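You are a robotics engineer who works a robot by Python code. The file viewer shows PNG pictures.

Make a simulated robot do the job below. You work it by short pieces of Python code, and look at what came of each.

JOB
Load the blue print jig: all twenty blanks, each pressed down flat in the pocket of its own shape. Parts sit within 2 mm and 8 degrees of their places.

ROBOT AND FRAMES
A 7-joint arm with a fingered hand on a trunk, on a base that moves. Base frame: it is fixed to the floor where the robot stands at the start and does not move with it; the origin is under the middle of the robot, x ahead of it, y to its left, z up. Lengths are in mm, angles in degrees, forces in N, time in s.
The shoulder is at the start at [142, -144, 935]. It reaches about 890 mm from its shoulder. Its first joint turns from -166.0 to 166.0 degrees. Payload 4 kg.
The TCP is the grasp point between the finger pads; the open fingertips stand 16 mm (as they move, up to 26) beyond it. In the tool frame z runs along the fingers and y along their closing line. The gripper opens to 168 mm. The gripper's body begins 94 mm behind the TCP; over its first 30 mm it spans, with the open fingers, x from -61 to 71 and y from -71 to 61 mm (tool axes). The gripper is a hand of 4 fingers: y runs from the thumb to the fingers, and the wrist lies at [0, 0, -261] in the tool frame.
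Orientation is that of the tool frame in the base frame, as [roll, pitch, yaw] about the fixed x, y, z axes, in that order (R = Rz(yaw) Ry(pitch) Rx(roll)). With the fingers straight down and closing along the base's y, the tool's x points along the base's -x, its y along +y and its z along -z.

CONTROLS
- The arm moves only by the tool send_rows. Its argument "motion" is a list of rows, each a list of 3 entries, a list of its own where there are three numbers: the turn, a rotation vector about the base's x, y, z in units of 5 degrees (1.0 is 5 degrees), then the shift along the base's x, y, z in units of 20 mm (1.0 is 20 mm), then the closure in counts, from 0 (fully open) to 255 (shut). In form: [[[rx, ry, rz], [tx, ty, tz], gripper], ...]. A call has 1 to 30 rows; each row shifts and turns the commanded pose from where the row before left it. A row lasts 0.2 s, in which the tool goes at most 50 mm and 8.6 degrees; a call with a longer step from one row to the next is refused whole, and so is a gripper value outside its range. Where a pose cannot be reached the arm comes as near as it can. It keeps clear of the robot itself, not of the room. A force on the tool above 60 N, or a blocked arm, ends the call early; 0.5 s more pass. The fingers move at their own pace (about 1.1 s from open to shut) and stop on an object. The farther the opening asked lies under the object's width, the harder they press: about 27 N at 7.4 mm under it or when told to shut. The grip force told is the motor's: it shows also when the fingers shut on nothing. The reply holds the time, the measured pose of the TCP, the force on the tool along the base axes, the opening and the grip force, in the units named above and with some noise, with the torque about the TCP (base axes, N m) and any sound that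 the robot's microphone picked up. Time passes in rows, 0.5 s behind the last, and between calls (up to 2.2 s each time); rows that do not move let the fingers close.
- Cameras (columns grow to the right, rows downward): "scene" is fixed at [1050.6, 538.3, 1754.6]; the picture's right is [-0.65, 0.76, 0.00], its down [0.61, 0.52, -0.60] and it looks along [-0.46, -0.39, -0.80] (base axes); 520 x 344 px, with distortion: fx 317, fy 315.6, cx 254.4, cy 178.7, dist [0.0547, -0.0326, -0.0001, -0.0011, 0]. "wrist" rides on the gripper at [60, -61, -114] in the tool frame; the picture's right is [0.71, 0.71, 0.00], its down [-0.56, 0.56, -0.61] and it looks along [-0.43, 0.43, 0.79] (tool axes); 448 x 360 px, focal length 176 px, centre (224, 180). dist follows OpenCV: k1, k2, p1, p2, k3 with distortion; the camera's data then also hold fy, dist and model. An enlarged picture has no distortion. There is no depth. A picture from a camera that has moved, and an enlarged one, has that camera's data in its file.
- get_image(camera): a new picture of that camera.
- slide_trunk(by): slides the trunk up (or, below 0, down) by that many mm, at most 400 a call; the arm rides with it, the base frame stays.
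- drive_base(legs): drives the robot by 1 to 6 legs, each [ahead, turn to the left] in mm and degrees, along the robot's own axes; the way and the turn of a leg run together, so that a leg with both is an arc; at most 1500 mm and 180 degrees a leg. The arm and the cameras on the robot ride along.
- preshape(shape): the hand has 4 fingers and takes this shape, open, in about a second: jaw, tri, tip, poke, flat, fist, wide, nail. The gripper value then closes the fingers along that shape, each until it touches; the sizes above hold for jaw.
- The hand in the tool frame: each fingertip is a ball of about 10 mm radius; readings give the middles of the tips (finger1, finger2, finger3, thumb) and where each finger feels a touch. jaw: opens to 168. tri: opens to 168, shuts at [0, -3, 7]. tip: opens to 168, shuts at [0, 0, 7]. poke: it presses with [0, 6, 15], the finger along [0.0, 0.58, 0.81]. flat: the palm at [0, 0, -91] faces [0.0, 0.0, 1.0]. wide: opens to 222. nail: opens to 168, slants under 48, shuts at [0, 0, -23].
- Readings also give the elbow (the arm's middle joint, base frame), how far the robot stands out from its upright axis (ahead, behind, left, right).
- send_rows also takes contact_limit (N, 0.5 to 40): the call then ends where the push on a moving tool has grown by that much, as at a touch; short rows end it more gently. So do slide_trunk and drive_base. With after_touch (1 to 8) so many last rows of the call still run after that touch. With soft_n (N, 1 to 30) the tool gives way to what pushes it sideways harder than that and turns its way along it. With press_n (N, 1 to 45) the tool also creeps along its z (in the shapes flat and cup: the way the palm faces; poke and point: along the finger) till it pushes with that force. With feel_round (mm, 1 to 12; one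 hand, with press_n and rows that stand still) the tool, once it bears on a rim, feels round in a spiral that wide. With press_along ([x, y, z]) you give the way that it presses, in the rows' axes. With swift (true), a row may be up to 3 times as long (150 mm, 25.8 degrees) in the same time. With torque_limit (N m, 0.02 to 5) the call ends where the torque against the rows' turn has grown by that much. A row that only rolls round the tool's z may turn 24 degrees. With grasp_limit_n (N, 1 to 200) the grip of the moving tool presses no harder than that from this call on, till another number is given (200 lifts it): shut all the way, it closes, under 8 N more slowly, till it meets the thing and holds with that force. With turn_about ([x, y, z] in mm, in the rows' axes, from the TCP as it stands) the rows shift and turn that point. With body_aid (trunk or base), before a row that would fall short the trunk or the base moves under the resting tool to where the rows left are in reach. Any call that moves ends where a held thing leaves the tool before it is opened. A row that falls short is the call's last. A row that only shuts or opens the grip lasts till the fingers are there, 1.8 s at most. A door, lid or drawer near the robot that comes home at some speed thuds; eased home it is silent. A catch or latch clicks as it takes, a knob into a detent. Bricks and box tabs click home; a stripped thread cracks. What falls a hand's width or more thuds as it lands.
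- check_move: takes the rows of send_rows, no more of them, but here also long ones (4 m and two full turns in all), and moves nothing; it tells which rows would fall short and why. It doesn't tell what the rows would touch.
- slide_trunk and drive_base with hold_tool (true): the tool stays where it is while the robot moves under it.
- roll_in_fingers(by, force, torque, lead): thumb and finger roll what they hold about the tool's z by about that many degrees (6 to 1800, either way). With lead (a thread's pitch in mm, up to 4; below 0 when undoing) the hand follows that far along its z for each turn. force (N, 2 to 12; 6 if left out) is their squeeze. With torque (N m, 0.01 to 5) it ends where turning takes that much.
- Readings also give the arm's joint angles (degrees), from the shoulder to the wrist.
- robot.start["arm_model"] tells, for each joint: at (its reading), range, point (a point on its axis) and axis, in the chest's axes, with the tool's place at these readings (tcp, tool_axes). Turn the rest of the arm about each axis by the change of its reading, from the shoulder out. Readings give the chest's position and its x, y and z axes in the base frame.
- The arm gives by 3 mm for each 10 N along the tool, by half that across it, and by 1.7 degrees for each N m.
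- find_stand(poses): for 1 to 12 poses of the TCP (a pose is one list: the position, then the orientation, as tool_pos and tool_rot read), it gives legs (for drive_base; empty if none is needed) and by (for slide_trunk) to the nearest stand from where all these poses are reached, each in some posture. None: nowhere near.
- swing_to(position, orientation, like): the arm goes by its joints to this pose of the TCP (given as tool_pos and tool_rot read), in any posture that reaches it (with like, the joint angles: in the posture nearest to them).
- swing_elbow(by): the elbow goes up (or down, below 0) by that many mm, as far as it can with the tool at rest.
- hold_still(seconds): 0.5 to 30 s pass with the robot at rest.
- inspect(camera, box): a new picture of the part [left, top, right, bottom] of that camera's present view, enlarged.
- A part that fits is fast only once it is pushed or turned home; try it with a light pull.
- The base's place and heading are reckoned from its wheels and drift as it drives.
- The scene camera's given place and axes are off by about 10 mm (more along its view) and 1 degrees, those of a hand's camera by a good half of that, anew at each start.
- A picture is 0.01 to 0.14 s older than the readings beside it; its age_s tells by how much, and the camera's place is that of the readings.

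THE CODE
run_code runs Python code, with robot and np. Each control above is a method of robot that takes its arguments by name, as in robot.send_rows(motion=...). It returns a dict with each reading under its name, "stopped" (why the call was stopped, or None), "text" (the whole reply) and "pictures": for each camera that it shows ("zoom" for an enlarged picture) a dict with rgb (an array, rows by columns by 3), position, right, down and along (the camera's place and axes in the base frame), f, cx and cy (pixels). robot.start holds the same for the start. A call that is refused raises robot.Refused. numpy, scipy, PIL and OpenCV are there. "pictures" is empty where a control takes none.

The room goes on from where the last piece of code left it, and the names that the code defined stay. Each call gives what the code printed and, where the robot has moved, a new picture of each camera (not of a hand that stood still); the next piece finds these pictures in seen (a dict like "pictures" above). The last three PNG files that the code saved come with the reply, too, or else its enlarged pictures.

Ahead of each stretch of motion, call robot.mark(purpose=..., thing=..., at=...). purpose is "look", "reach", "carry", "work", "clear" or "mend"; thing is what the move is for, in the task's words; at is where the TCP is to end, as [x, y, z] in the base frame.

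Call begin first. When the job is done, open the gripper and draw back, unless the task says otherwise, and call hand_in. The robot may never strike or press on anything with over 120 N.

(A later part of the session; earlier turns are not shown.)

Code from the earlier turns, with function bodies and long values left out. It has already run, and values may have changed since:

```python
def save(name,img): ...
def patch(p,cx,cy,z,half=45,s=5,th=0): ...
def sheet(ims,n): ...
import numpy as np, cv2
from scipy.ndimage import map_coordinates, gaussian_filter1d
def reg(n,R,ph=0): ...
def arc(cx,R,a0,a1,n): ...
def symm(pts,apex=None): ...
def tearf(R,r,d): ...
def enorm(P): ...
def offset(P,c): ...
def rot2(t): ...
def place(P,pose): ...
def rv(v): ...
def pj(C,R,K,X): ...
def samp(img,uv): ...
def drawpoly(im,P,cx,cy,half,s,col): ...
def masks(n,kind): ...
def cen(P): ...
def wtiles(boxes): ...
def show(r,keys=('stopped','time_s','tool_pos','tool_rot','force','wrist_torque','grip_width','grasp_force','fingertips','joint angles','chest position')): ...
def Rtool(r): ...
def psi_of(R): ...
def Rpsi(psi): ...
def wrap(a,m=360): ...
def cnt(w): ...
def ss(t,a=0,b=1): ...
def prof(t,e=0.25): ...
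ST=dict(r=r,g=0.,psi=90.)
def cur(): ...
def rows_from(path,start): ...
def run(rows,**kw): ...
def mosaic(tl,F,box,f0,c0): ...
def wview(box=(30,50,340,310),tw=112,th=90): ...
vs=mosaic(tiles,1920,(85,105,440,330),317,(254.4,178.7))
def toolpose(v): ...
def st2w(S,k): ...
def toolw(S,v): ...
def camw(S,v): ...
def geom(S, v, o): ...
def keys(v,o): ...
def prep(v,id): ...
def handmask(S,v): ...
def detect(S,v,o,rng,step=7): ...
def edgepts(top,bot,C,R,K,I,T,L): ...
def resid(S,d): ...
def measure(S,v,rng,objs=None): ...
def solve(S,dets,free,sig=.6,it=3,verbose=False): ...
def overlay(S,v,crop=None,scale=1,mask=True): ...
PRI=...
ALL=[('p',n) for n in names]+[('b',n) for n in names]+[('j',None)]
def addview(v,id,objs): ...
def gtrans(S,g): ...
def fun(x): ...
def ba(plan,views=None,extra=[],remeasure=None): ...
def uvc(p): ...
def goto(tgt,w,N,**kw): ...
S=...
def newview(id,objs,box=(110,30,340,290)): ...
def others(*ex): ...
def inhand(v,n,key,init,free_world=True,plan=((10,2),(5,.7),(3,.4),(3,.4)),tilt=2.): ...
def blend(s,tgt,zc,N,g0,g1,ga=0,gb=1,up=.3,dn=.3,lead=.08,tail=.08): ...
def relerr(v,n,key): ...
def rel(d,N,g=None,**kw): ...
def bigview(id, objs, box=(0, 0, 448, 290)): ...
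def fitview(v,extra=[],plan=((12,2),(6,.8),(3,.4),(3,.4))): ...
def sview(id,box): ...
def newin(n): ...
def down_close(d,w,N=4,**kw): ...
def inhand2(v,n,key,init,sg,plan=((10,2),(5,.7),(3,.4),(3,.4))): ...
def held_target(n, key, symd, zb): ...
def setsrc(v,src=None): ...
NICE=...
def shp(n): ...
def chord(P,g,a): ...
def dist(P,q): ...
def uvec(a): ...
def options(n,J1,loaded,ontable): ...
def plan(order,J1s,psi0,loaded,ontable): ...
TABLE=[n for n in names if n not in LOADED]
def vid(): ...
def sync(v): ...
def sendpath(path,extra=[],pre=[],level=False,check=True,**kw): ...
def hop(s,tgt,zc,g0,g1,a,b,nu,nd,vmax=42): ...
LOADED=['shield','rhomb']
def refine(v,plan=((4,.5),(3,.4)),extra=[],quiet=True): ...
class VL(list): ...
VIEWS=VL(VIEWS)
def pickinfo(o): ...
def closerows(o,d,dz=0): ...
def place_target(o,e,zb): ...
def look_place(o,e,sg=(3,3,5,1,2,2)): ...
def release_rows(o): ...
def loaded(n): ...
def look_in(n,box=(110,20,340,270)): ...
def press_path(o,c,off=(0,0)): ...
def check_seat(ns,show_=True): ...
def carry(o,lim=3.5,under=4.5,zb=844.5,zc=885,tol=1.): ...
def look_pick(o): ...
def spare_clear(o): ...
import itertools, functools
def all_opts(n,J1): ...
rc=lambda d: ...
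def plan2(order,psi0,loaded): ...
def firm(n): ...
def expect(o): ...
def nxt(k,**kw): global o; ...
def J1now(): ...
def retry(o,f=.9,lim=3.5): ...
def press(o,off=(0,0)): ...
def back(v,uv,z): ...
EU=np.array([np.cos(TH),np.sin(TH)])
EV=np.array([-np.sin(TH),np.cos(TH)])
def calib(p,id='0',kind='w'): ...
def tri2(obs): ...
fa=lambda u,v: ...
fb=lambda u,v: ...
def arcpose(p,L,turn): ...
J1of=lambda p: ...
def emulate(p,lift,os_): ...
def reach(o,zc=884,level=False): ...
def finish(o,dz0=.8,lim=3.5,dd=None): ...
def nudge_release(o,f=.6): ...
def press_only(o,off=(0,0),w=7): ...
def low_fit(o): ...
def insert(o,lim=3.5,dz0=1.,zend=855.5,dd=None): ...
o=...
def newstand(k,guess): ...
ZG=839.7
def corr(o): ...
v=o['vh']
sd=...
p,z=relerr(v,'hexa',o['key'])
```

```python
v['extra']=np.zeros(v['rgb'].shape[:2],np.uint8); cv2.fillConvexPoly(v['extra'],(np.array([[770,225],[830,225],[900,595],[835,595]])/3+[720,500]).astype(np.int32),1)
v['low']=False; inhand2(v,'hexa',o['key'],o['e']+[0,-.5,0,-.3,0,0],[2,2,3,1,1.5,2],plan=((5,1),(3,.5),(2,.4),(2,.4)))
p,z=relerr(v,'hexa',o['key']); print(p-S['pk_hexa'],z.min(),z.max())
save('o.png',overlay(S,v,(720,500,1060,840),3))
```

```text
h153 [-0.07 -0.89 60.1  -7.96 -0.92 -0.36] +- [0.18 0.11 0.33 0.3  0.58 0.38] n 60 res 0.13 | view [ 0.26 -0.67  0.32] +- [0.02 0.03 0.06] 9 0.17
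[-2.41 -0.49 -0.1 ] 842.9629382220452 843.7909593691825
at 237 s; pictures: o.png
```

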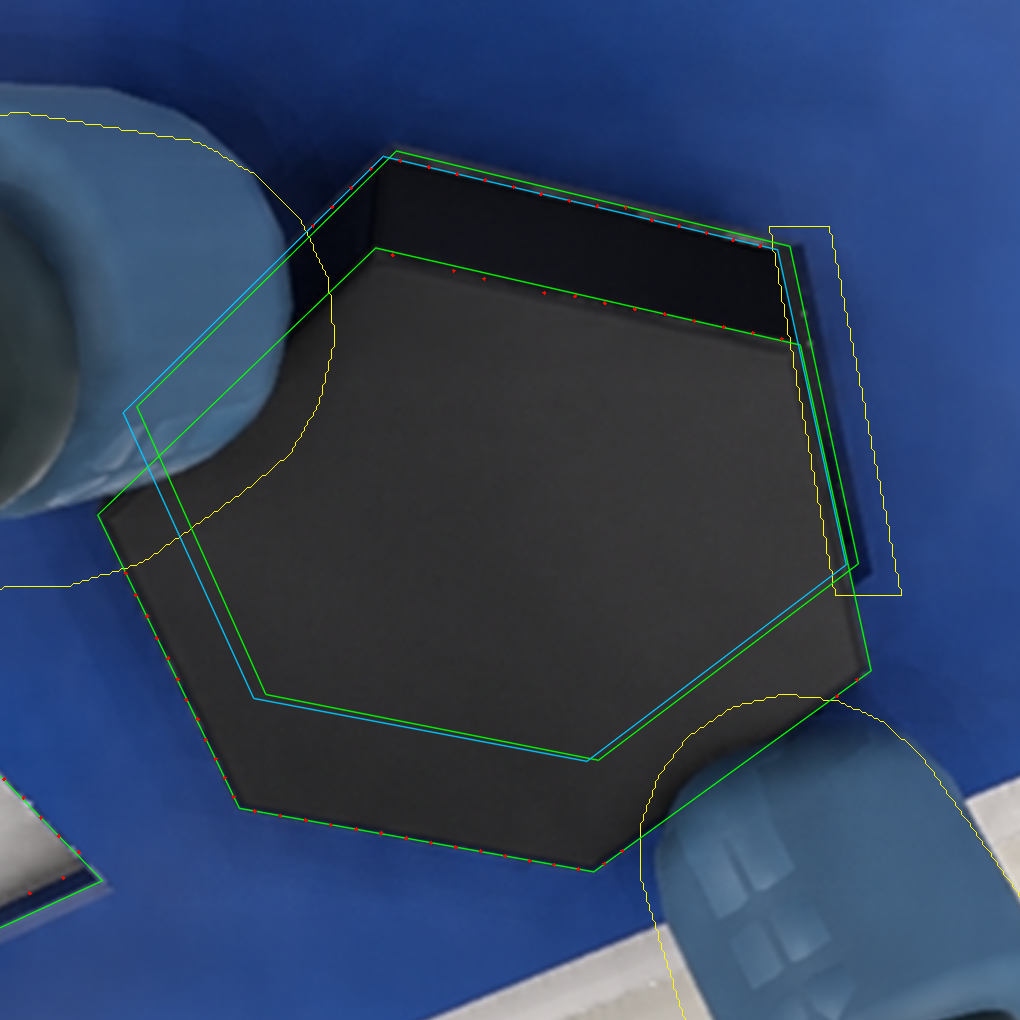

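```python
ok=finish(o,dz0=.5,dd=corr(o))
```

```text
correction [2.02 0.41] 0.1
stopped: stopped in row 7: the force on the tool changed by as much as was asked; the commanded pose now lies on the row's line, as far along as the tool got | time_s: 239.4 | tool_pos: [614.8, 169.3, 857.6] | tool_rot: [179.9, -0.1, 123.2] | force: [0.1, 0.0, 0.4] | wrist_torque: [0.03, 0.02, 0.0] | grip_width: 46.4 | grasp_force: 5.9 | fingertips: [[97.9, -1.4, 4.3], [-0.5, 31.2, 5.7], [-97.4, -0.2, 5.6], [0.2, -31.9, 6.5]] | joint angles: [96.1, -16.1, 21.8, 122.2, -0.1, 35.9, -28.1] | chest position: [120.1, 111.9, 1099.0]
[None, [-1.2, 23.9, 8.1], None, [-0.2, -27.2, 9.8]]
h154 [-0.16 -1.08 60.36 -8.06 -0.83 -0.17] +- [0.2  0.17 0.41 0.27 0.57 0.41] n 45 res 0.13 | view [-0.18  0.68  0.39] +- [0.02 0.03 0.06] 8 0.15
TCP z 858.05 off pocket [ 0.27 -0.13] 0.11 underside 836.52 837.24
moved [2.89 0.38]
stopped: None | time_s: 244.2 | tool_pos: [613.6, 169.1, 867.3] | tool_rot: [179.8, 0.0, 123.2] | force: [-0.8, 0.2, 4.7] | wrist_torque: [-0.02, 0.04, -0.04] | grip_width: 7.5 | grasp_force: 0.1 | fingertips: [[124.0, 0.3, -13.1], [0.3, 12.7, 6.3], [-124.6, -0.5, -12.9], [0.4, -13.2, 5.6]] | joint angles: [96.0, -15.8, 20.2, 122.3, -0.1, 37.4, -28.3] | chest position: [119.7, 111.9, 1099.2]
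[None, [-0.3, 12.4, 17.6], None, [0.4, -13.3, 17.2]]
pressed True
at 244 s; pictures: scene, wrist, o.png
```

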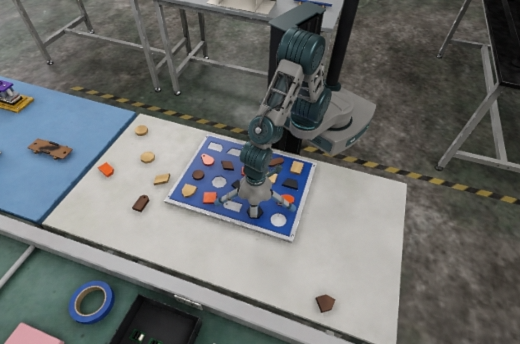

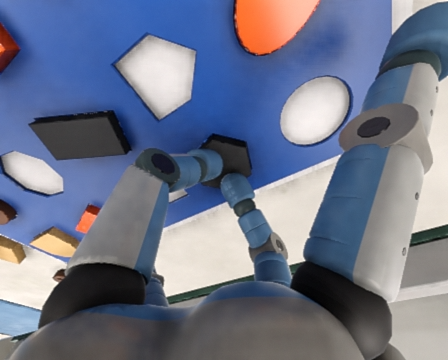

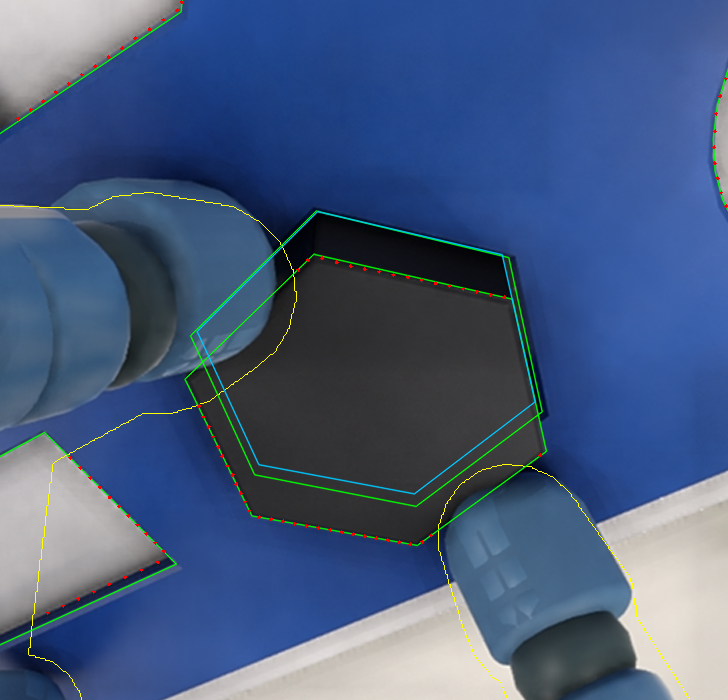

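```python
def carry(o,lim=3.5,under=6,zb=845,zc=885,tol=1.2):
    n=o['n']; d=pickinfo(o); z=ST['cmd'][2]; dz=(838.9-z if z<838.7 else 839.9-z if z>840.2 else 0)
    L=np.linalg.norm(d); pre=closerows(o,d*(L-.3)/L if L>tol else d*0,dz); g=cnt(o['w']-under); pre[-1][2]=g
    o['e']=expect(o); tg=place_target(o,o['e'],zb)
    robot.mark(purpose='carry',thing=NICE[n],at=[float(tg[0]),float(tg[1]),858.5])
    path=hop(ST['cmd'],tg,zc,g,g,2,1,5,4)
    r=sendpath(path,pre=pre,grasp_limit_n=lim)
    ALL.remove(('b',n)); TABLE.remove(n); print('expected',o['e'])
    v=look_place(o,o['e']); refine(v); sync(v); p,z=relerr(v,n,o['key']); print('refined',S[o['key']],'off',p[:2]-S['pk_'+n][:2],wrap(p[2]-S['pk_'+n][2]-o['sy']).round(2),z.min().round(2),z.max().round(2))
nxt(4)
```

```text
stopped: None | time_s: 247.7 | tool_pos: [723.0, 510.7, 838.9] | tool_rot: [179.9, -0.3, 143.9] | force: [0.0, 0.7, -0.6] | wrist_torque: [0.01, 0.02, 0.02] | grip_width: 54.2 | grasp_force: 0.1 | fingertips: [[124.0, 0.3, -13.1], [0.4, 36.6, 6.4], [-124.6, -0.5, -12.9], [-0.5, -36.8, 7.2]] | joint angles: [63.1, -9.8, 62.1, 53.3, -0.6, 64.6, -21.6] | chest position: [120.2, 111.9, 1099.1]
view 155 [-0.99  0.39 -0.13  0.   -0.    0.01] +- [0.11 0.05 0.15] objs 1 res 0.13
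z [819.82  13.11 840.2    4.03   0.66] he [ 3.25 -0.41  2.47  0.01 -0.15 -0.15] view [-0.78  0.31 -0.11  0.   -0.    0.01] [('house', 0.11)]
grip point in hand [ 0.62 -0.18] z 839.39 turn 0.21 shape [41.8  30.9  50.82]
touch None
hexa seat [ 0.61  0.05  0.05  0.07 -0.1  -0.33] +- [0.97 0.8  1.02 1.8  1.97 1.59]
spare (-6.6, 'oval')
at 248 s; pictures: scene, wrist, o.png, seat.png
```

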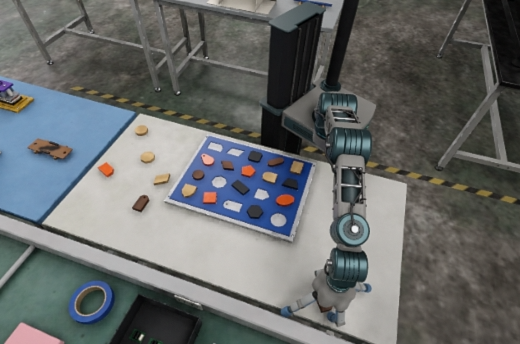

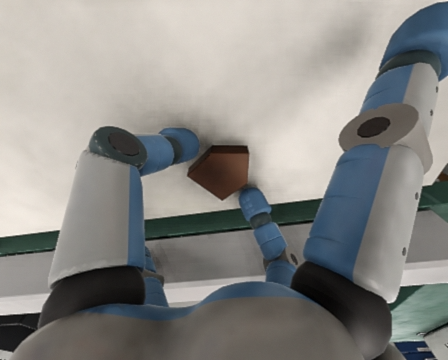

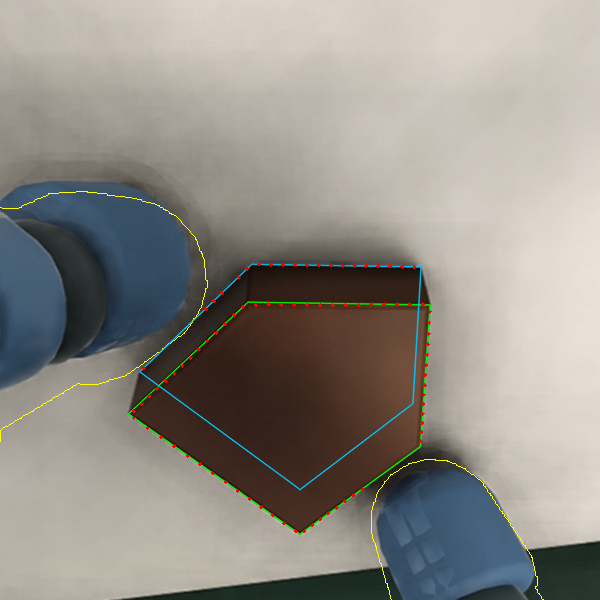

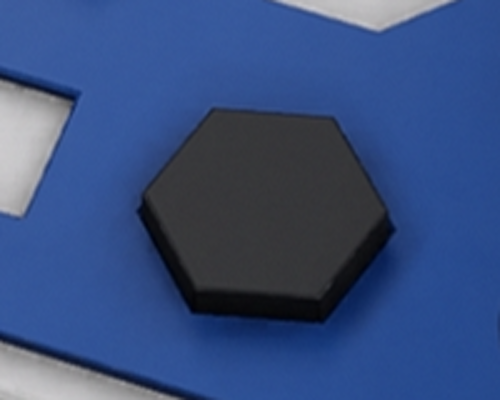

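```python
carry(o,3.2)
```

```text
grip point in hand [ 0.62 -0.18] z 839.39 turn 0.21 shape [41.8  30.9  50.82]
stopped: None | time_s: 253.1 | tool_pos: [539.5, 140.5, 864.2] | tool_rot: [179.9, -0.1, 108.9] | force: [-1.1, 0.8, -0.4] | wrist_torque: [-0.04, -0.01, 0.01] | grip_width: 39.5 | grasp_force: 3.4 | fingertips: [[110.8, -0.3, -1.8], [-0.2, 28.3, 7.4], [-110.9, 0.3, -2.0], [-0.5, -28.4, 5.7]] | joint angles: [98.2, -14.2, 8.7, 140.5, -0.2, 30.7, -17.7] | chest position: [120.2, 111.9, 1098.5]
expected [   0.62   -0.35 -179.79   -6.47    0.      0.  ]
h157 [   0.88   -0.7  -180.24   -6.73   -0.9    -0.67] +- [0.12 0.25 0.24 0.42 0.4  0.79] n 59 res 0.13 | view [-0.36 -0.71 -0.54] +- [0.02 0.02 0.03] 13 0.44
off pocket [ 0.4  -1.57] 0.09 underside 843.95 844.83 touch [None, [-0.1, 21.4, 5.7], None, [0.2, -21.4, 6.4]]
z [819.84  13.1  840.23   4.03   0.66] he [ 3.25 -0.4   2.44  0.   -0.15 -0.15] view [-0.24 -0.69 -0.52  0.02  0.02 -0.1 ] [('house', 1.42), ('tag', 0.18), ('rhomb', 0.24), ('tear', 0.26), ('arch', 0.48), ('csq', 0.86), ('square', 0.1), ('pent', 0.18), ('oval', 0.57), ('stad', 1.95), ('trap', 0.04), ('rectL', 0.26), ('hexa', 0.12), ('house', 0.14)]
refined [   0.88   -0.7  -180.24   -6.71   -0.9    -0.66] off [ 0.4  -1.64] 0.11 843.89 844.78
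at 253 s; pictures: scene, wrist, o.png
```

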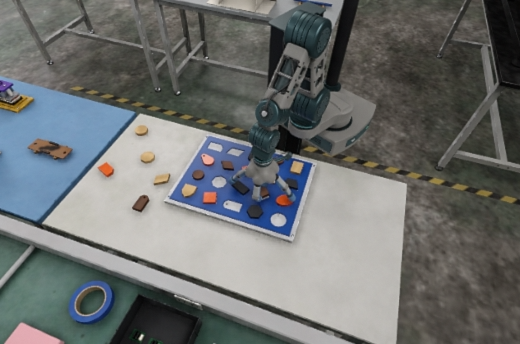

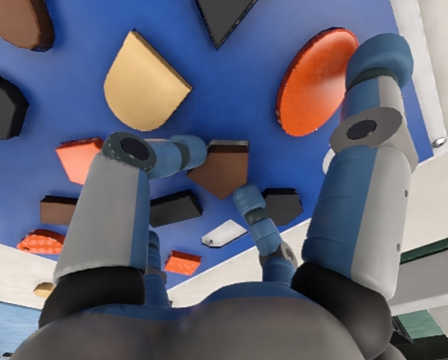

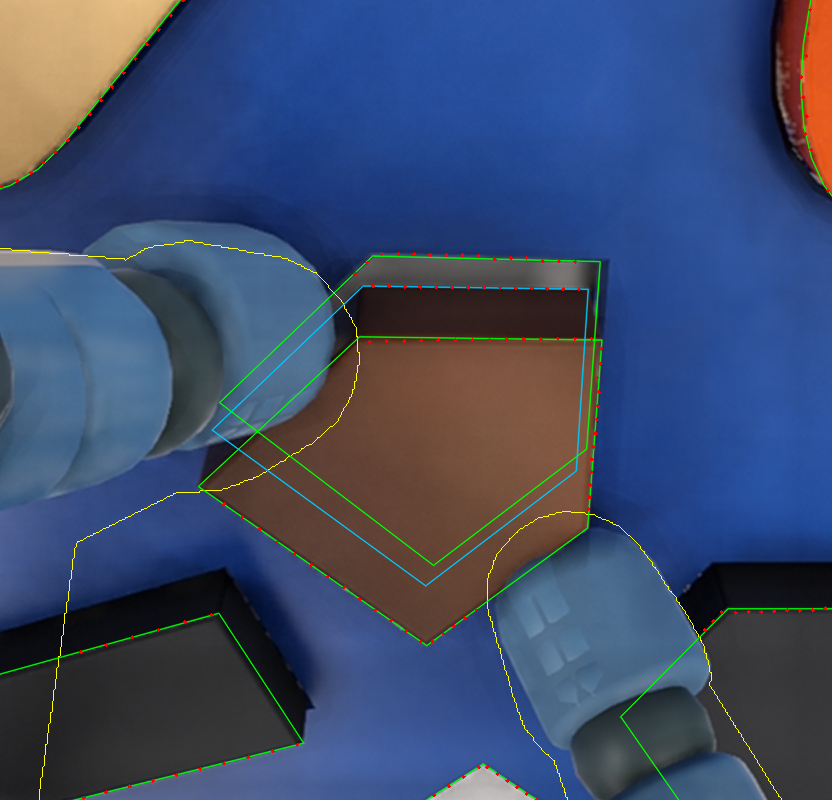

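```python
ok=finish(o,dz0=.6,dd=corr(o))
```

```text
correction [-0.31  1.25] -0.11
stopped: stopped in row 7: the force on the tool changed by as much as was asked; the commanded pose now lies on the row's line, as far along as the tool got | time_s: 255.1 | tool_pos: [538.7, 140.3, 859.1] | tool_rot: [179.9, 0.0, 108.4] | force: [0.0, -0.9, 0.9] | wrist_torque: [-0.01, -0.04, 0.02] | grip_width: 39.9 | grasp_force: 3.3 | fingertips: [[110.8, -0.3, -1.8], [0.1, 27.7, 6.3], [-110.9, 0.3, -2.0], [-0.5, -28.4, 5.7]] | joint angles: [97.9, -14.0, 9.8, 140.8, -0.2, 29.3, -17.1] | chest position: [120.1, 111.9, 1098.4]
[None, [0.4, 21.2, 7.7], None, [0.2, -22.1, 7.5]]
h158 [   0.93   -0.71 -179.99   -6.72   -0.82   -0.8 ] +- [0.15 0.21 0.21 0.29 0.38 0.58] n 45 res 0.16 | view [ 0.13  0.54 -0.76] +- [0.02 0.03 0.03] 11 0.32
TCP z 858.33 off pocket [-0.16 -0.39] -0.13 underside 838.12 839.01
moved [-0.6   1.32]
stopped: None | time_s: 259.6 | tool_pos: [537.7, 140.9, 867.4] | tool_rot: [179.9, 0.0, 108.4] | force: [-1.0, 0.3, 6.4] | wrist_torque: [0.0, 0.03, -0.01] | grip_width: 6.7 | grasp_force: 0.2 | fingertips: [[124.5, 0.7, -12.6], [0.0, 11.9, 5.5], [-124.1, 0.3, -13.0], [-0.2, -11.2, 6.1]] | joint angles: [97.7, -13.7, 7.9, 140.8, -0.1, 31.3, -17.2] | chest position: [119.7, 111.9, 1098.6]
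[None, [-0.3, 12.2, 18.2], None, [0.0, -13.1, 18.5]]
pressed True
at 260 s; pictures: scene, wrist, o.png
```

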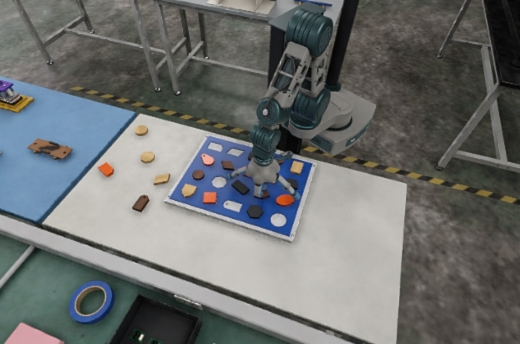

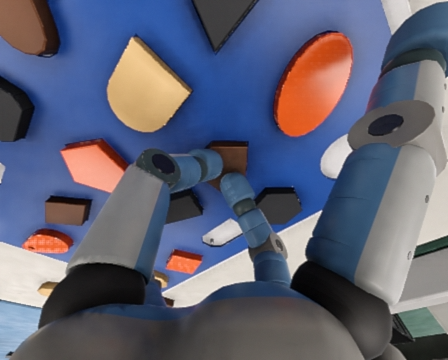

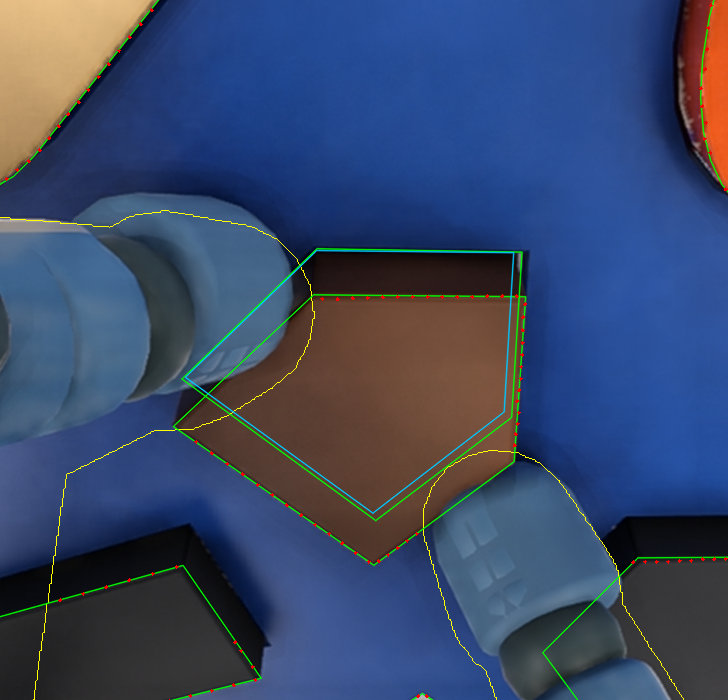

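```python
sf=robot.inspect(camera='scene',box=[0,0,330,150])['pictures']['zoom']; sfv=calib(sf,kind='s')
r=ST['r']; Rz,tz=st2w(S,2); cp=Rz@np.array(r['chest position'])+tz; ax=Rz@np.array(r['chest axes'])[0]; P0=np.array([cp[0],cp[1],np.degrees(np.arctan2(ax[1],ax[0]))]); print(P0,uvc(P0))
P1=arcpose(P0,-335,21); A1=P1+[0,0,-58]; print(A1,uvc(A1),uvc(J1of(A1)),{n:(int(np.linalg.norm(S['bl_'+n][:2]-J1of(A1))),int(np.linalg.norm(S['pk_'+n][:2]-J1of(A1)))) for n in TABLE})
im=cv2.resize(sf['rgb'],None,fx=3,fy=3,interpolation=cv2.INTER_CUBIC); C,R=camw(S,sfv)
for p in (P0,P1,A1,(P1+A1)/2):
    for z in (0,265):
        Q=place(np.array([[-255,-267],[255,-267],[255,267],[-255,267.]]),p); u=pj(C,R,sfv['K'],np.c_[Q,np.full(4,z)]); cv2.polylines(im,[(u*3).astype(np.int32)],True,(0,255,0) if z else (255,255,0),1)
save('a.png',im)
OP={n:all_opts(n,J1of(A1)) for n in TABLE}
best=min((plan2(list(p),ST['cmd'][3]-37,LOADED) for p in itertools.permutations(TABLE)),key=lambda x:x[0]); PL4=best[1]; L=set(LOADED)
for o_ in PL4: print(o_['n'],round(o_['a']),round(o_['w'],1),o_['sy'],round(o_['p1']),round(o_['p2']),round(o_['c1']),round(o_['c2']),o_['bad3']&L,o_['bad4']&L); L.add(o_['n'])
def emulate(p,os_):
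    c=ST['cmd']; W=[[c[0],c[1],885,c[3],cnt(45)]]
    for o_ in os_:
        for xy,ps,z in ((o_['gp'],o_['p1'],840),(o_['gq'],o_['p2'],858)):
            q=place((rot2(-np.radians(p[2]))@(xy-p[:2]))[None],P0)[0]
            for zz in (885,z,885): W.append([*q,zz,ps-p[2]+P0[2],cnt(45)])
    rows=rows_from(np.array(W),c)
    for x in rows: x[1]=(Rz.T@np.array(x[1])).tolist()
    print(robot.check_move(motion=rows)['text'].split('fingertips at')[0])
emulate(A1,PL4[:3]); emulate(A1,PL4[3:])
```

```text
[119.59 112.74  87.15] [151.6   63.47]
[ 163.95 -217.42   50.15] [  76.98 -261.2 ] [ 129.17 -231.6 ] {'chamf': (648, 274), 'para': (515, 269), 'octa': (497, 428), 'tag': (632, 520), 'circL': (483, 578)}
chamf 270 36.9 0.0 -1 21 86 147 set() set()
octa 0 49.7 315.0 6 -37 85 32 set() {'tear'}
para -19 47.0 180.0 -54 -89 9 30 set() {'rhomb'}
tag 90 33.9 0.0 -70 21 44 59 set() {'hexa', 'square'}
circL 45 51.5 15.0 45 60 85 143 set() set()
every row is in reach

every row is in reach
at 260 s; pictures: scene, wrist, a.png
```

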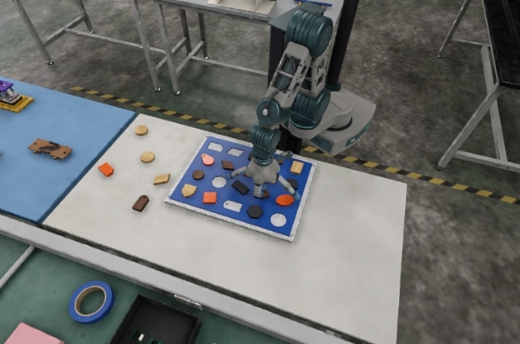

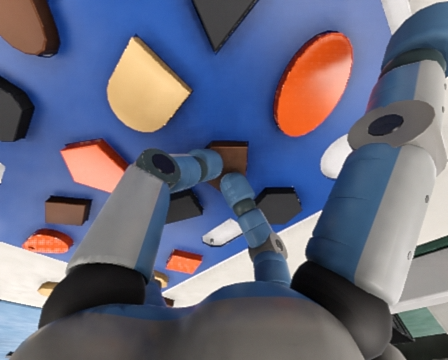

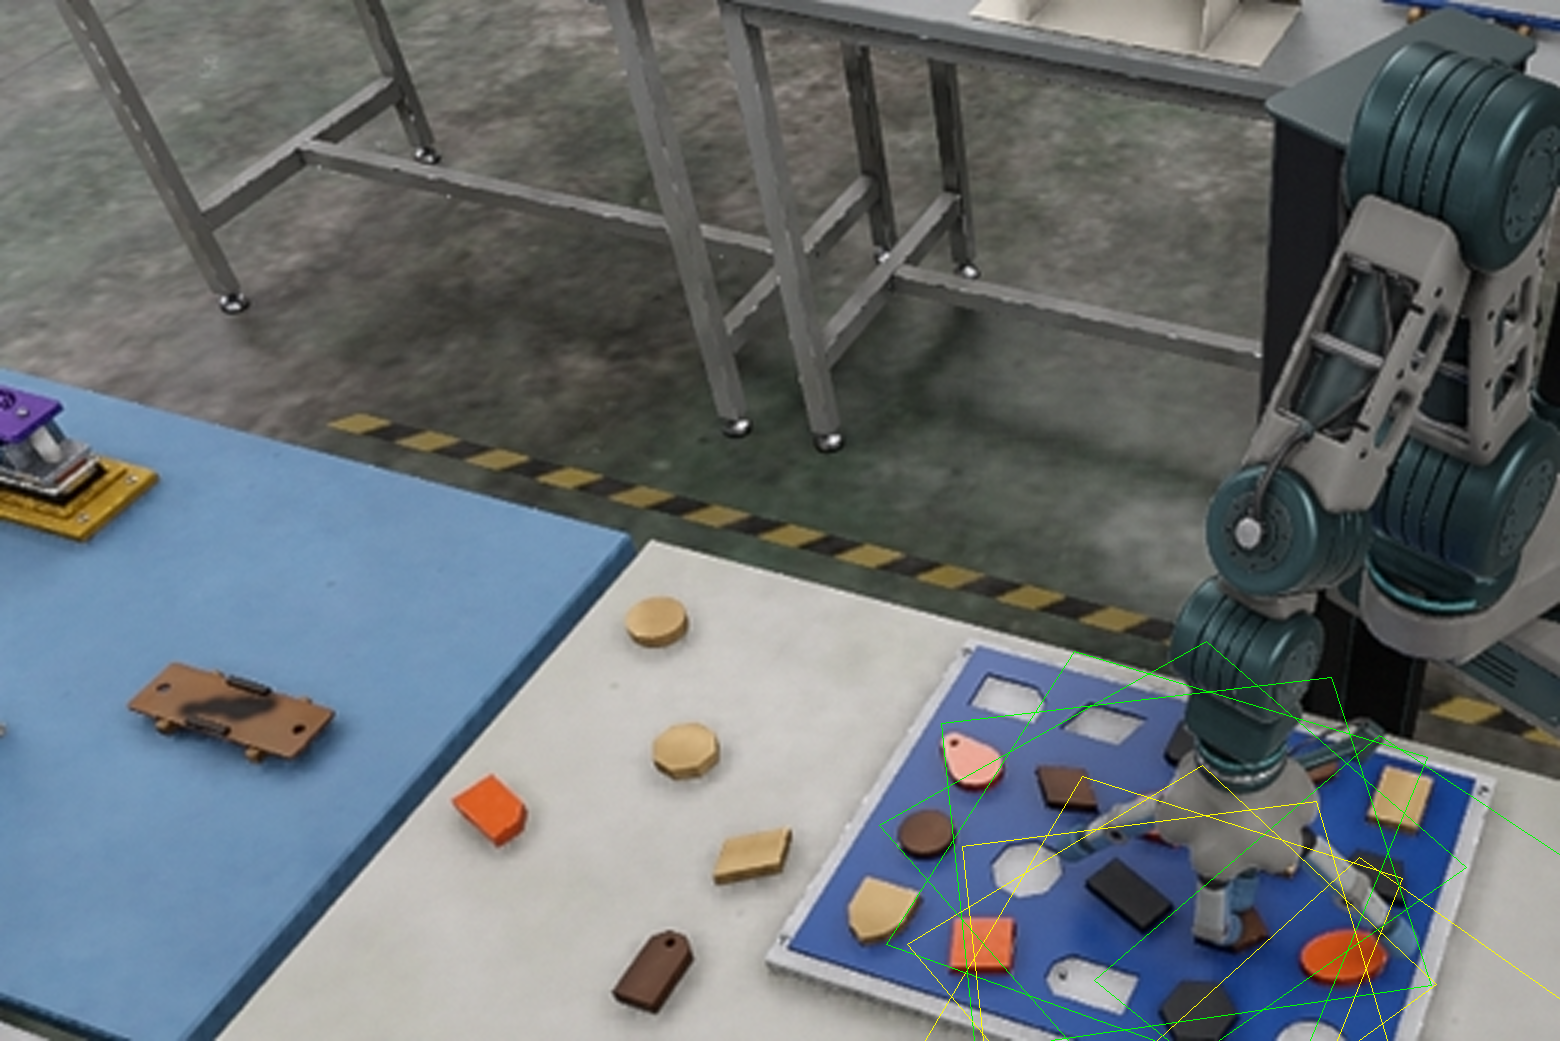

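```python
rest=[n for n in TABLE if n!='circL']
best=min((plan2(['circL']+list(p),ST['cmd'][3]-37,LOADED) for p in itertools.permutations(rest)),key=lambda x:x[0]); PL4=best[1]; L=set(LOADED)
for o_ in PL4: print(o_['n'],round(o_['a']),round(o_['w'],1),o_['sy'],round(o_['p1']),round(o_['p2']),round(o_['c1']),round(o_['c2']),o_['bad3']&L,o_['bad4']&L); L.add(o_['n'])
emulate(A1,PL4[:3]); emulate(A1,PL4[3:])
c=ST['cmd']; o=PL4[0]
robot.mark(purpose='clear',thing=NICE['house'],at=[float(c[0]),float(c[1]),897])
g=cnt(o['w']+12); sendpath(np.array([[c[0],c[1],z,c[3],gg] for z,gg in ((870,ST['g']),(883,(ST['g']+g)/2),(894,g),(897,g))]))
robot.mark(purpose='reach',thing=NICE[o['n']],at=[float(o['gp'][0]),float(o['gp'][1]),ZG])
r=robot.drive_base(legs=[[-335,21],[0,-58]]); ST['r']=r; ST['psi']+=-37; print(r['text'])
```

```text
circL 45 51.5 15.0 45 60 85 143 set() set()
chamf 270 36.9 0.0 -1 21 86 147 set() set()
octa 0 49.7 315.0 6 -37 85 32 set() {'tear'}
para -19 47.0 180.0 -54 -89 9 30 set() {'rhomb'}
tag 90 33.9 0.0 -70 21 44 59 set() {'hexa', 'square'}
every row is in reach

every row is in reach

stopped: None | time_s: 260.8 | tool_pos: [537.2, 141.9, 898.3] | tool_rot: [179.9, 0.0, 108.4] | force: [0.0, 0.0, -1.2] | wrist_torque: [0.01, 0.01, 0.03] | grip_width: 62.0 | grasp_force: 0.1 | fingertips: [[124.5, 0.7, -12.6], [0.0, 41.2, 7.1], [-124.1, 0.3, -13.0], [0.4, -41.3, 7.6]] | joint angles: [97.5, -13.5, 1.7, 139.9, -0.2, 38.4, -17.2] | chest position: [120.1, 111.9, 1098.5]
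time_s: 265.4
tool_pos: [506.3, -439.7, 896.1]
tool_rot: [180.0, -0.1, 71.9]
force: [-0.1, -0.3, 0.2]
wrist_torque: [-0.01, 0.0, 0.01]
grip_width: 62.2
grasp_force: 0.0
shape: tip
fingertips: [[124.5, 0.7, -12.6], [0.0, 41.2, 7.1], [-124.1, 0.3, -13.0], [0.4, -41.3, 7.6]]
joint angles: [97.5, -13.4, 1.8, 139.9, -0.2, 38.3, -17.3]
elbow: [335.6, -320.0, 1360.1]
trunk travel left (down, up): [-583.0, 7.0]
robot x, y, heading: [151.6, -214.3, 48.7]
stands out: [260.0, 255.0, 267.0, 495.0]
chest position: [152.8, -215.8, 1098.6]
chest axes: [[0.6611, 0.7503, 0.0001], [-0.7503, 0.6611, 0.0001], [0.0, -0.0001, 1.0]]
at 265 s; pictures: scene, wrist
```

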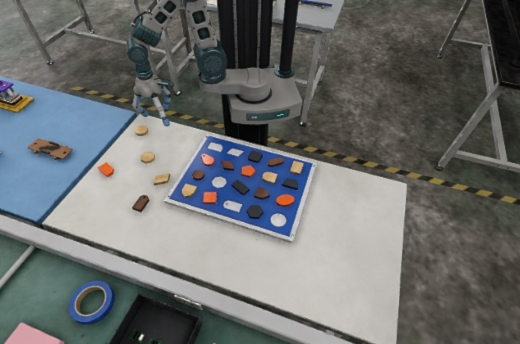

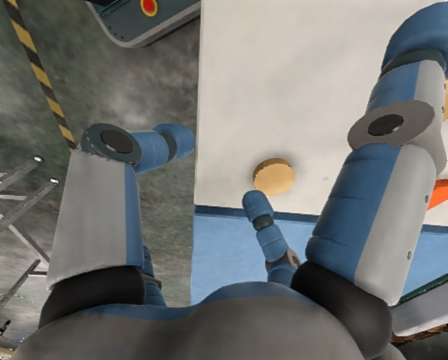

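```python
v=newstand(3,(-2,-1,0,1)); print([(d['o'],len(d['I'])) for d in v['det']])
sd=solve(S,v['det'],['st3','v_'+v['id']],.4,2); print(S['st3'],sd['st3'])
# table front edge: direction in this view against the fixed camera's
def edge_pts(u,A,B,z,rg=25,n=25):
    C,R=camw(S,u); X=np.linspace(np.r_[A,z],np.r_[B,z],n); U=pj(C,R,u['K'],X); t=U[-1]-U[0]; t/=np.linalg.norm(t); N=np.array([-t[1],t[0]])
    s=np.arange(-rg,rg,.5); pr=samp(u['rgb'],U[:,None]+s[None,:,None]*N).astype(float).mean(-1); g=abs(gaussian_filter1d(pr,2,axis=1,order=1)); k=g.argmax(1)
    return np.array([uvc(back(u,q,z)) for q in U+s[k][:,None]*N])
f=lambda u_,v_:EU*u_+EV*v_
E1=edge_pts(v,f(308,-530),f(308,-670),819.8); E2=edge_pts(vs,f(308,-400),f(308,-670),819.8,8); E3=edge_pts(vs,f(308,150),f(308,430),819.8,8)
for E in (E1,E2,np.vstack([E2,E3])): p=np.polyfit(E[:,1],E[:,0],1); print('edge angle',np.degrees(p[0]).round(2),'u at -600',np.polyval(p,-600).round(1),'rms',np.std(E[:,0]-np.polyval(p,E[:,1])).round(2))
check_seat(['house','trap','hexa']); firm('house')
```

```text
-2 (np.int64(49), array([ 1.13, 11.19,  1.7 , -0.03,  0.01,  0.05]))
-1 (np.int64(49), array([ 1.13, 11.19,  1.7 , -0.03,  0.01,  0.05]))
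0 (np.int64(49), array([ 1.14, 11.19,  1.7 , -0.02,  0.01,  0.05]))
1 (np.int64(49), array([ 1.14, 11.19,  1.7 , -0.03,  0.01,  0.05]))
[ 521.31 -429.09  896.32  -16.39]
[(('b', 'circL'), 60)]
[ 1.12 11.19  1.7  -0.03  0.01  0.05] [12.46  1.53  1.42  0.76  0.08  0.1 ]
edge angle -0.56 u at -600 307.8 rms 0.05
edge angle -0.02 u at -600 310.5 rms 0.0
edge angle -0.01 u at -600 310.5 rms 0.14
house seat [ 0.51 -0.32 -0.02  0.33  0.21  0.03] +- [1.06 0.81 0.71 1.76 1.39 1.53]
trap seat [-0.19 -0.12  0.26  0.    0.   -0.01] +- [0.2  0.19 0.57 0.1  0.15 0.15]
hexa seat [ 0.62  0.01 -0.04 -0.   -0.   -0.  ] +- [0.18 0.17 0.72 0.1  0.15 0.15]
at 265 s; pictures: o.png, seat.png
```

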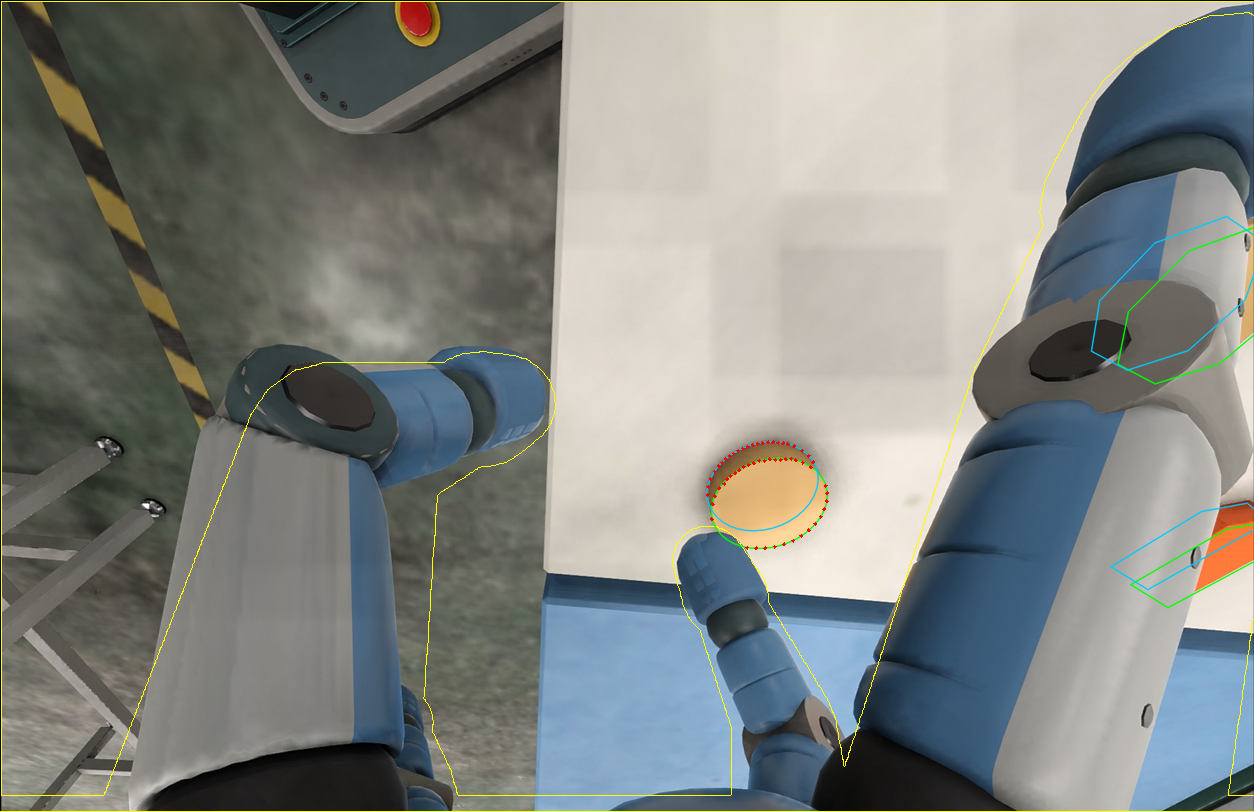

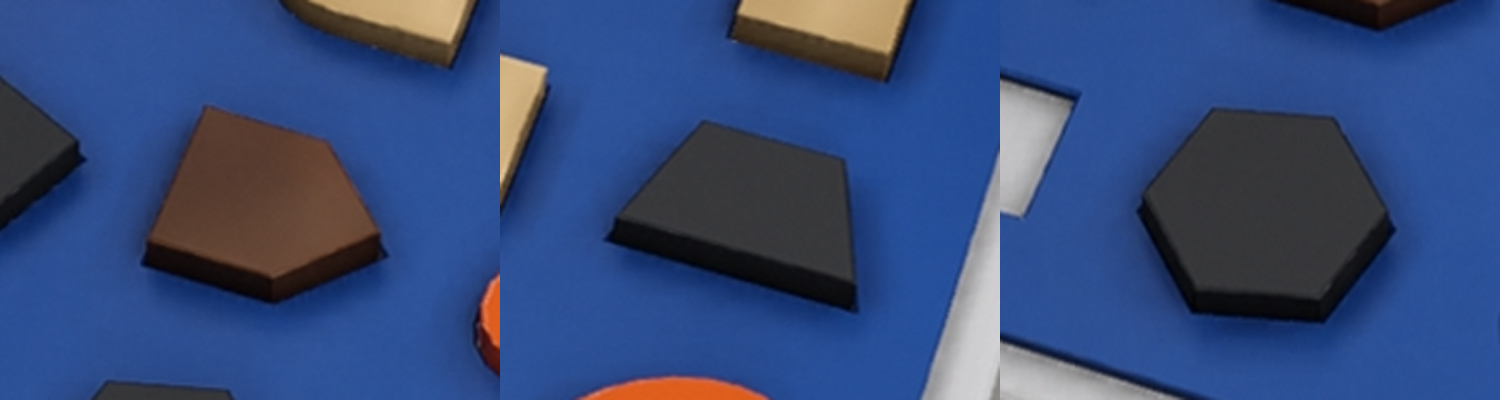

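```python
PRI['st3']=(np.r_[S['st3'][:2],1.16,0,0,0],[15,15,.15,1,.1,.1]); S['st3'][2]=1.16; S['st3'][0]+=0.54*np.pi/180*490
for rg,sig in ((12,2),(6,.8),(3,.4)): measure(S,v,rg); solve(S,v['det'],['st3','v_'+v['id']],sig,2)
print(S['st3']); sync(v); print(ST['cmd'])
E1=edge_pts(v,f(308,-530),f(308,-670),819.8); print(np.degrees(np.polyfit(E1[:,1],E1[:,0],1)[0]))
save('a.png',np.hstack([cv2.resize(v['rgb'][780:900,740:900],None,fx=5,fy=5,interpolation=cv2.INTER_CUBIC),cv2.resize(vs['rgb'][10:130,250:410],None,fx=5,fy=5,interpolation=cv2.INTER_CUBIC)]))
```

```text
[ 5.91 11.6   1.16 -0.18  0.02  0.  ]
[ 521.45 -428.38  896.14  -16.93]
-0.03442957509483612
at 265 s; pictures: a.png
```

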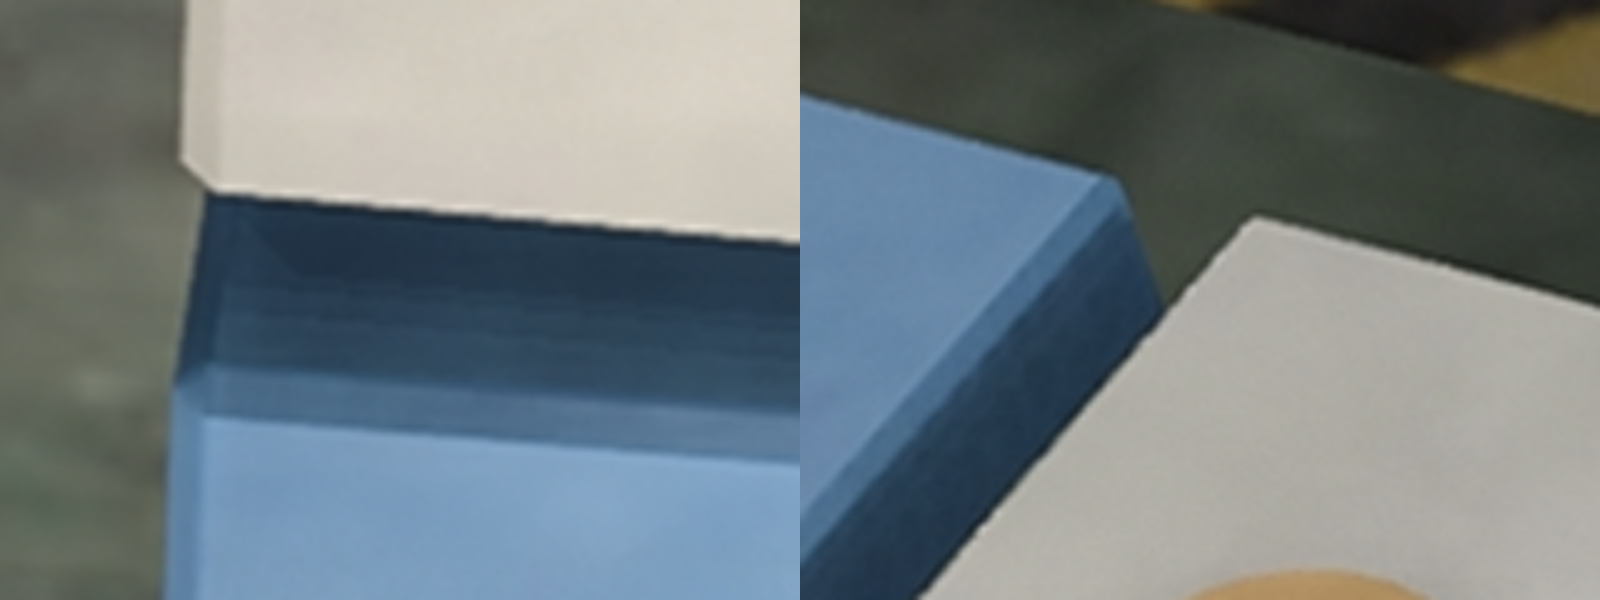

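```python
fw=lambda x,y:(740+(x+.5)/5-.5,780+(y+.5)/5-.5); fs=lambda x,y:(250+(x-800+.5)/5-.5,10+(y+.5)/5-.5)
for A,B in (((204,415),(1100,176)),((222,180),(1255,218))):
    X,e=tri2([(v,fw(*A)),(vs,fs(*B))]); print(X,uvc(X),e)
zb_=tri2([(v,fw(204,415)),(vs,fs(1100,176))])[0][2]
p=robot.get_image(camera='scene')['pictures']['scene']; pv=calib(p,kind='s')
print('thing on blue table',uvc(back(pv,(72,150),zb_+10)),uvc(back(pv,(63,160),zb_+10)))
```

```text
[ 544.12 -565.06  819.35] [ 310.56 -720.35] [0.3, 0.3]
[ 535.14 -539.59  819.62] [ 311.12 -693.36] [0.5, 0.5]
thing on blue table [ 606.89 -821.73] [ 662.49 -819.18]
at 265 s; pictures: none, as the robot has not moved
```

```python
o.update(a=0,p1=0.,sy=60.,p2=60.,g=np.zeros(2)); VIEWS.append(v); PL2=PL4; ZG=839.7
v=reach(o); print(S['st3'],spare_clear(o))
```

```text
stopped: None | time_s: 267.4 | tool_pos: [587.6, -453.9, 838.7] | tool_rot: [179.7, -0.1, 89.0] | force: [0.5, 0.2, -0.7] | wrist_torque: [-0.02, 0.06, -0.01] | grip_width: 62.2 | grasp_force: 0.1 | fingertips: [[124.5, 0.7, -12.6], [0.0, 41.2, 7.1], [-124.1, 0.3, -13.0], [0.4, -41.3, 7.6]] | joint angles: [94.4, -14.9, 24.1, 123.6, -0.4, 32.0, -29.6] | chest position: [153.0, -215.9, 1098.6]
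view 163 [ 0.39  0.21  0.38 -0.01  0.    0.  ] +- [0.08 0.08 0.14] objs 1 res 0.42
z [819.85  13.1  840.24   4.04   0.65] he [ 3.25 -0.39  2.44  0.   -0.15 -0.15] view [ 0.21  0.1   0.17 -0.01  0.    0.  ] [('circL', 0.41)]
grip point in hand [0.95 0.02] z 839.1 turn -0.25 shape [25.86]
touch None
[ 6.05 11.73  1.17 -0.15 -0.01  0.01] (42.4, 'hexa')
at 267 s; pictures: scene, wrist, o.png
```

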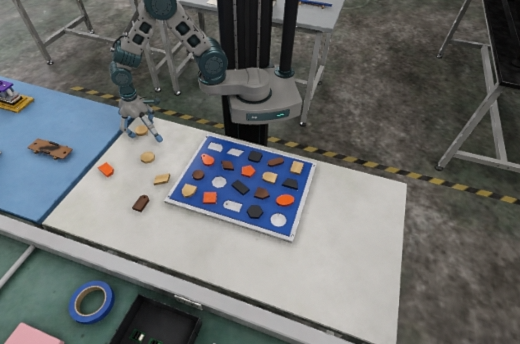

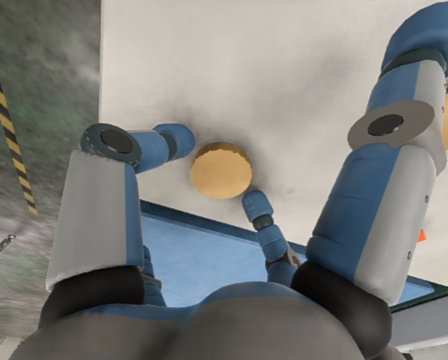

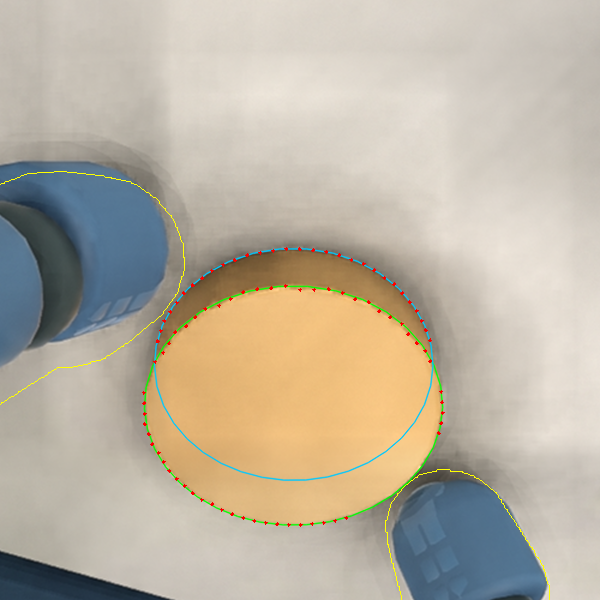

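```python
carry(o,6,zb=846,tol=.8,zc=887)
```

```text
grip point in hand [0.95 0.02] z 839.1 turn -0.25 shape [25.86]
stopped: None | time_s: 273.8 | tool_pos: [578.6, 255.4, 865.8] | tool_rot: [180.0, -0.2, 148.7] | force: [0.3, -1.1, -0.6] | wrist_torque: [-0.01, -0.01, 0.0] | grip_width: 50.4 | grasp_force: 5.9 | fingertips: [[97.0, 0.2, 5.0], [-0.1, 32.3, 5.8], [-97.9, 0.5, 4.6], [-0.1, -33.9, 5.9]] | joint angles: [28.1, -37.0, 38.2, 91.9, -0.4, 49.8, -0.9] | chest position: [152.7, -215.6, 1098.8]
expected [ 0.3  -0.3  89.75 -6.15  0.    0.  ]
h164 [ 1.47 -0.97 89.75 -5.86 -0.62  0.08] +- [0.1  0.12 0.01 0.21 0.39 0.39] n 64 res 0.27 | view [-0.16  0.09 -0.12] +- [0.03 0.03 0.09] 5 0.44
off pocket [-0.25 -0.93] -0.39 underside 845.75 846.39 touch [None, [0.0, 26.6, 6.1], None, [-1.4, -26.2, 6.8]]
z [819.83  13.1  840.21   4.04   0.66] he [ 3.23 -0.4   2.47  0.   -0.15 -0.14] view [ 0.34  0.07  0.03 -0.   -0.01  0.03] [('tag', 0.19), ('circL', 0.48), ('oval', 0.44), ('rectL', 0.87), ('house', 0.2), ('circL', 0.28)]
refined [ 1.47 -0.98 89.75 -5.86 -0.62  0.08] off [-0.32 -0.92] -0.39 845.84 846.51
at 274 s; pictures: scene, wrist, o.png
```

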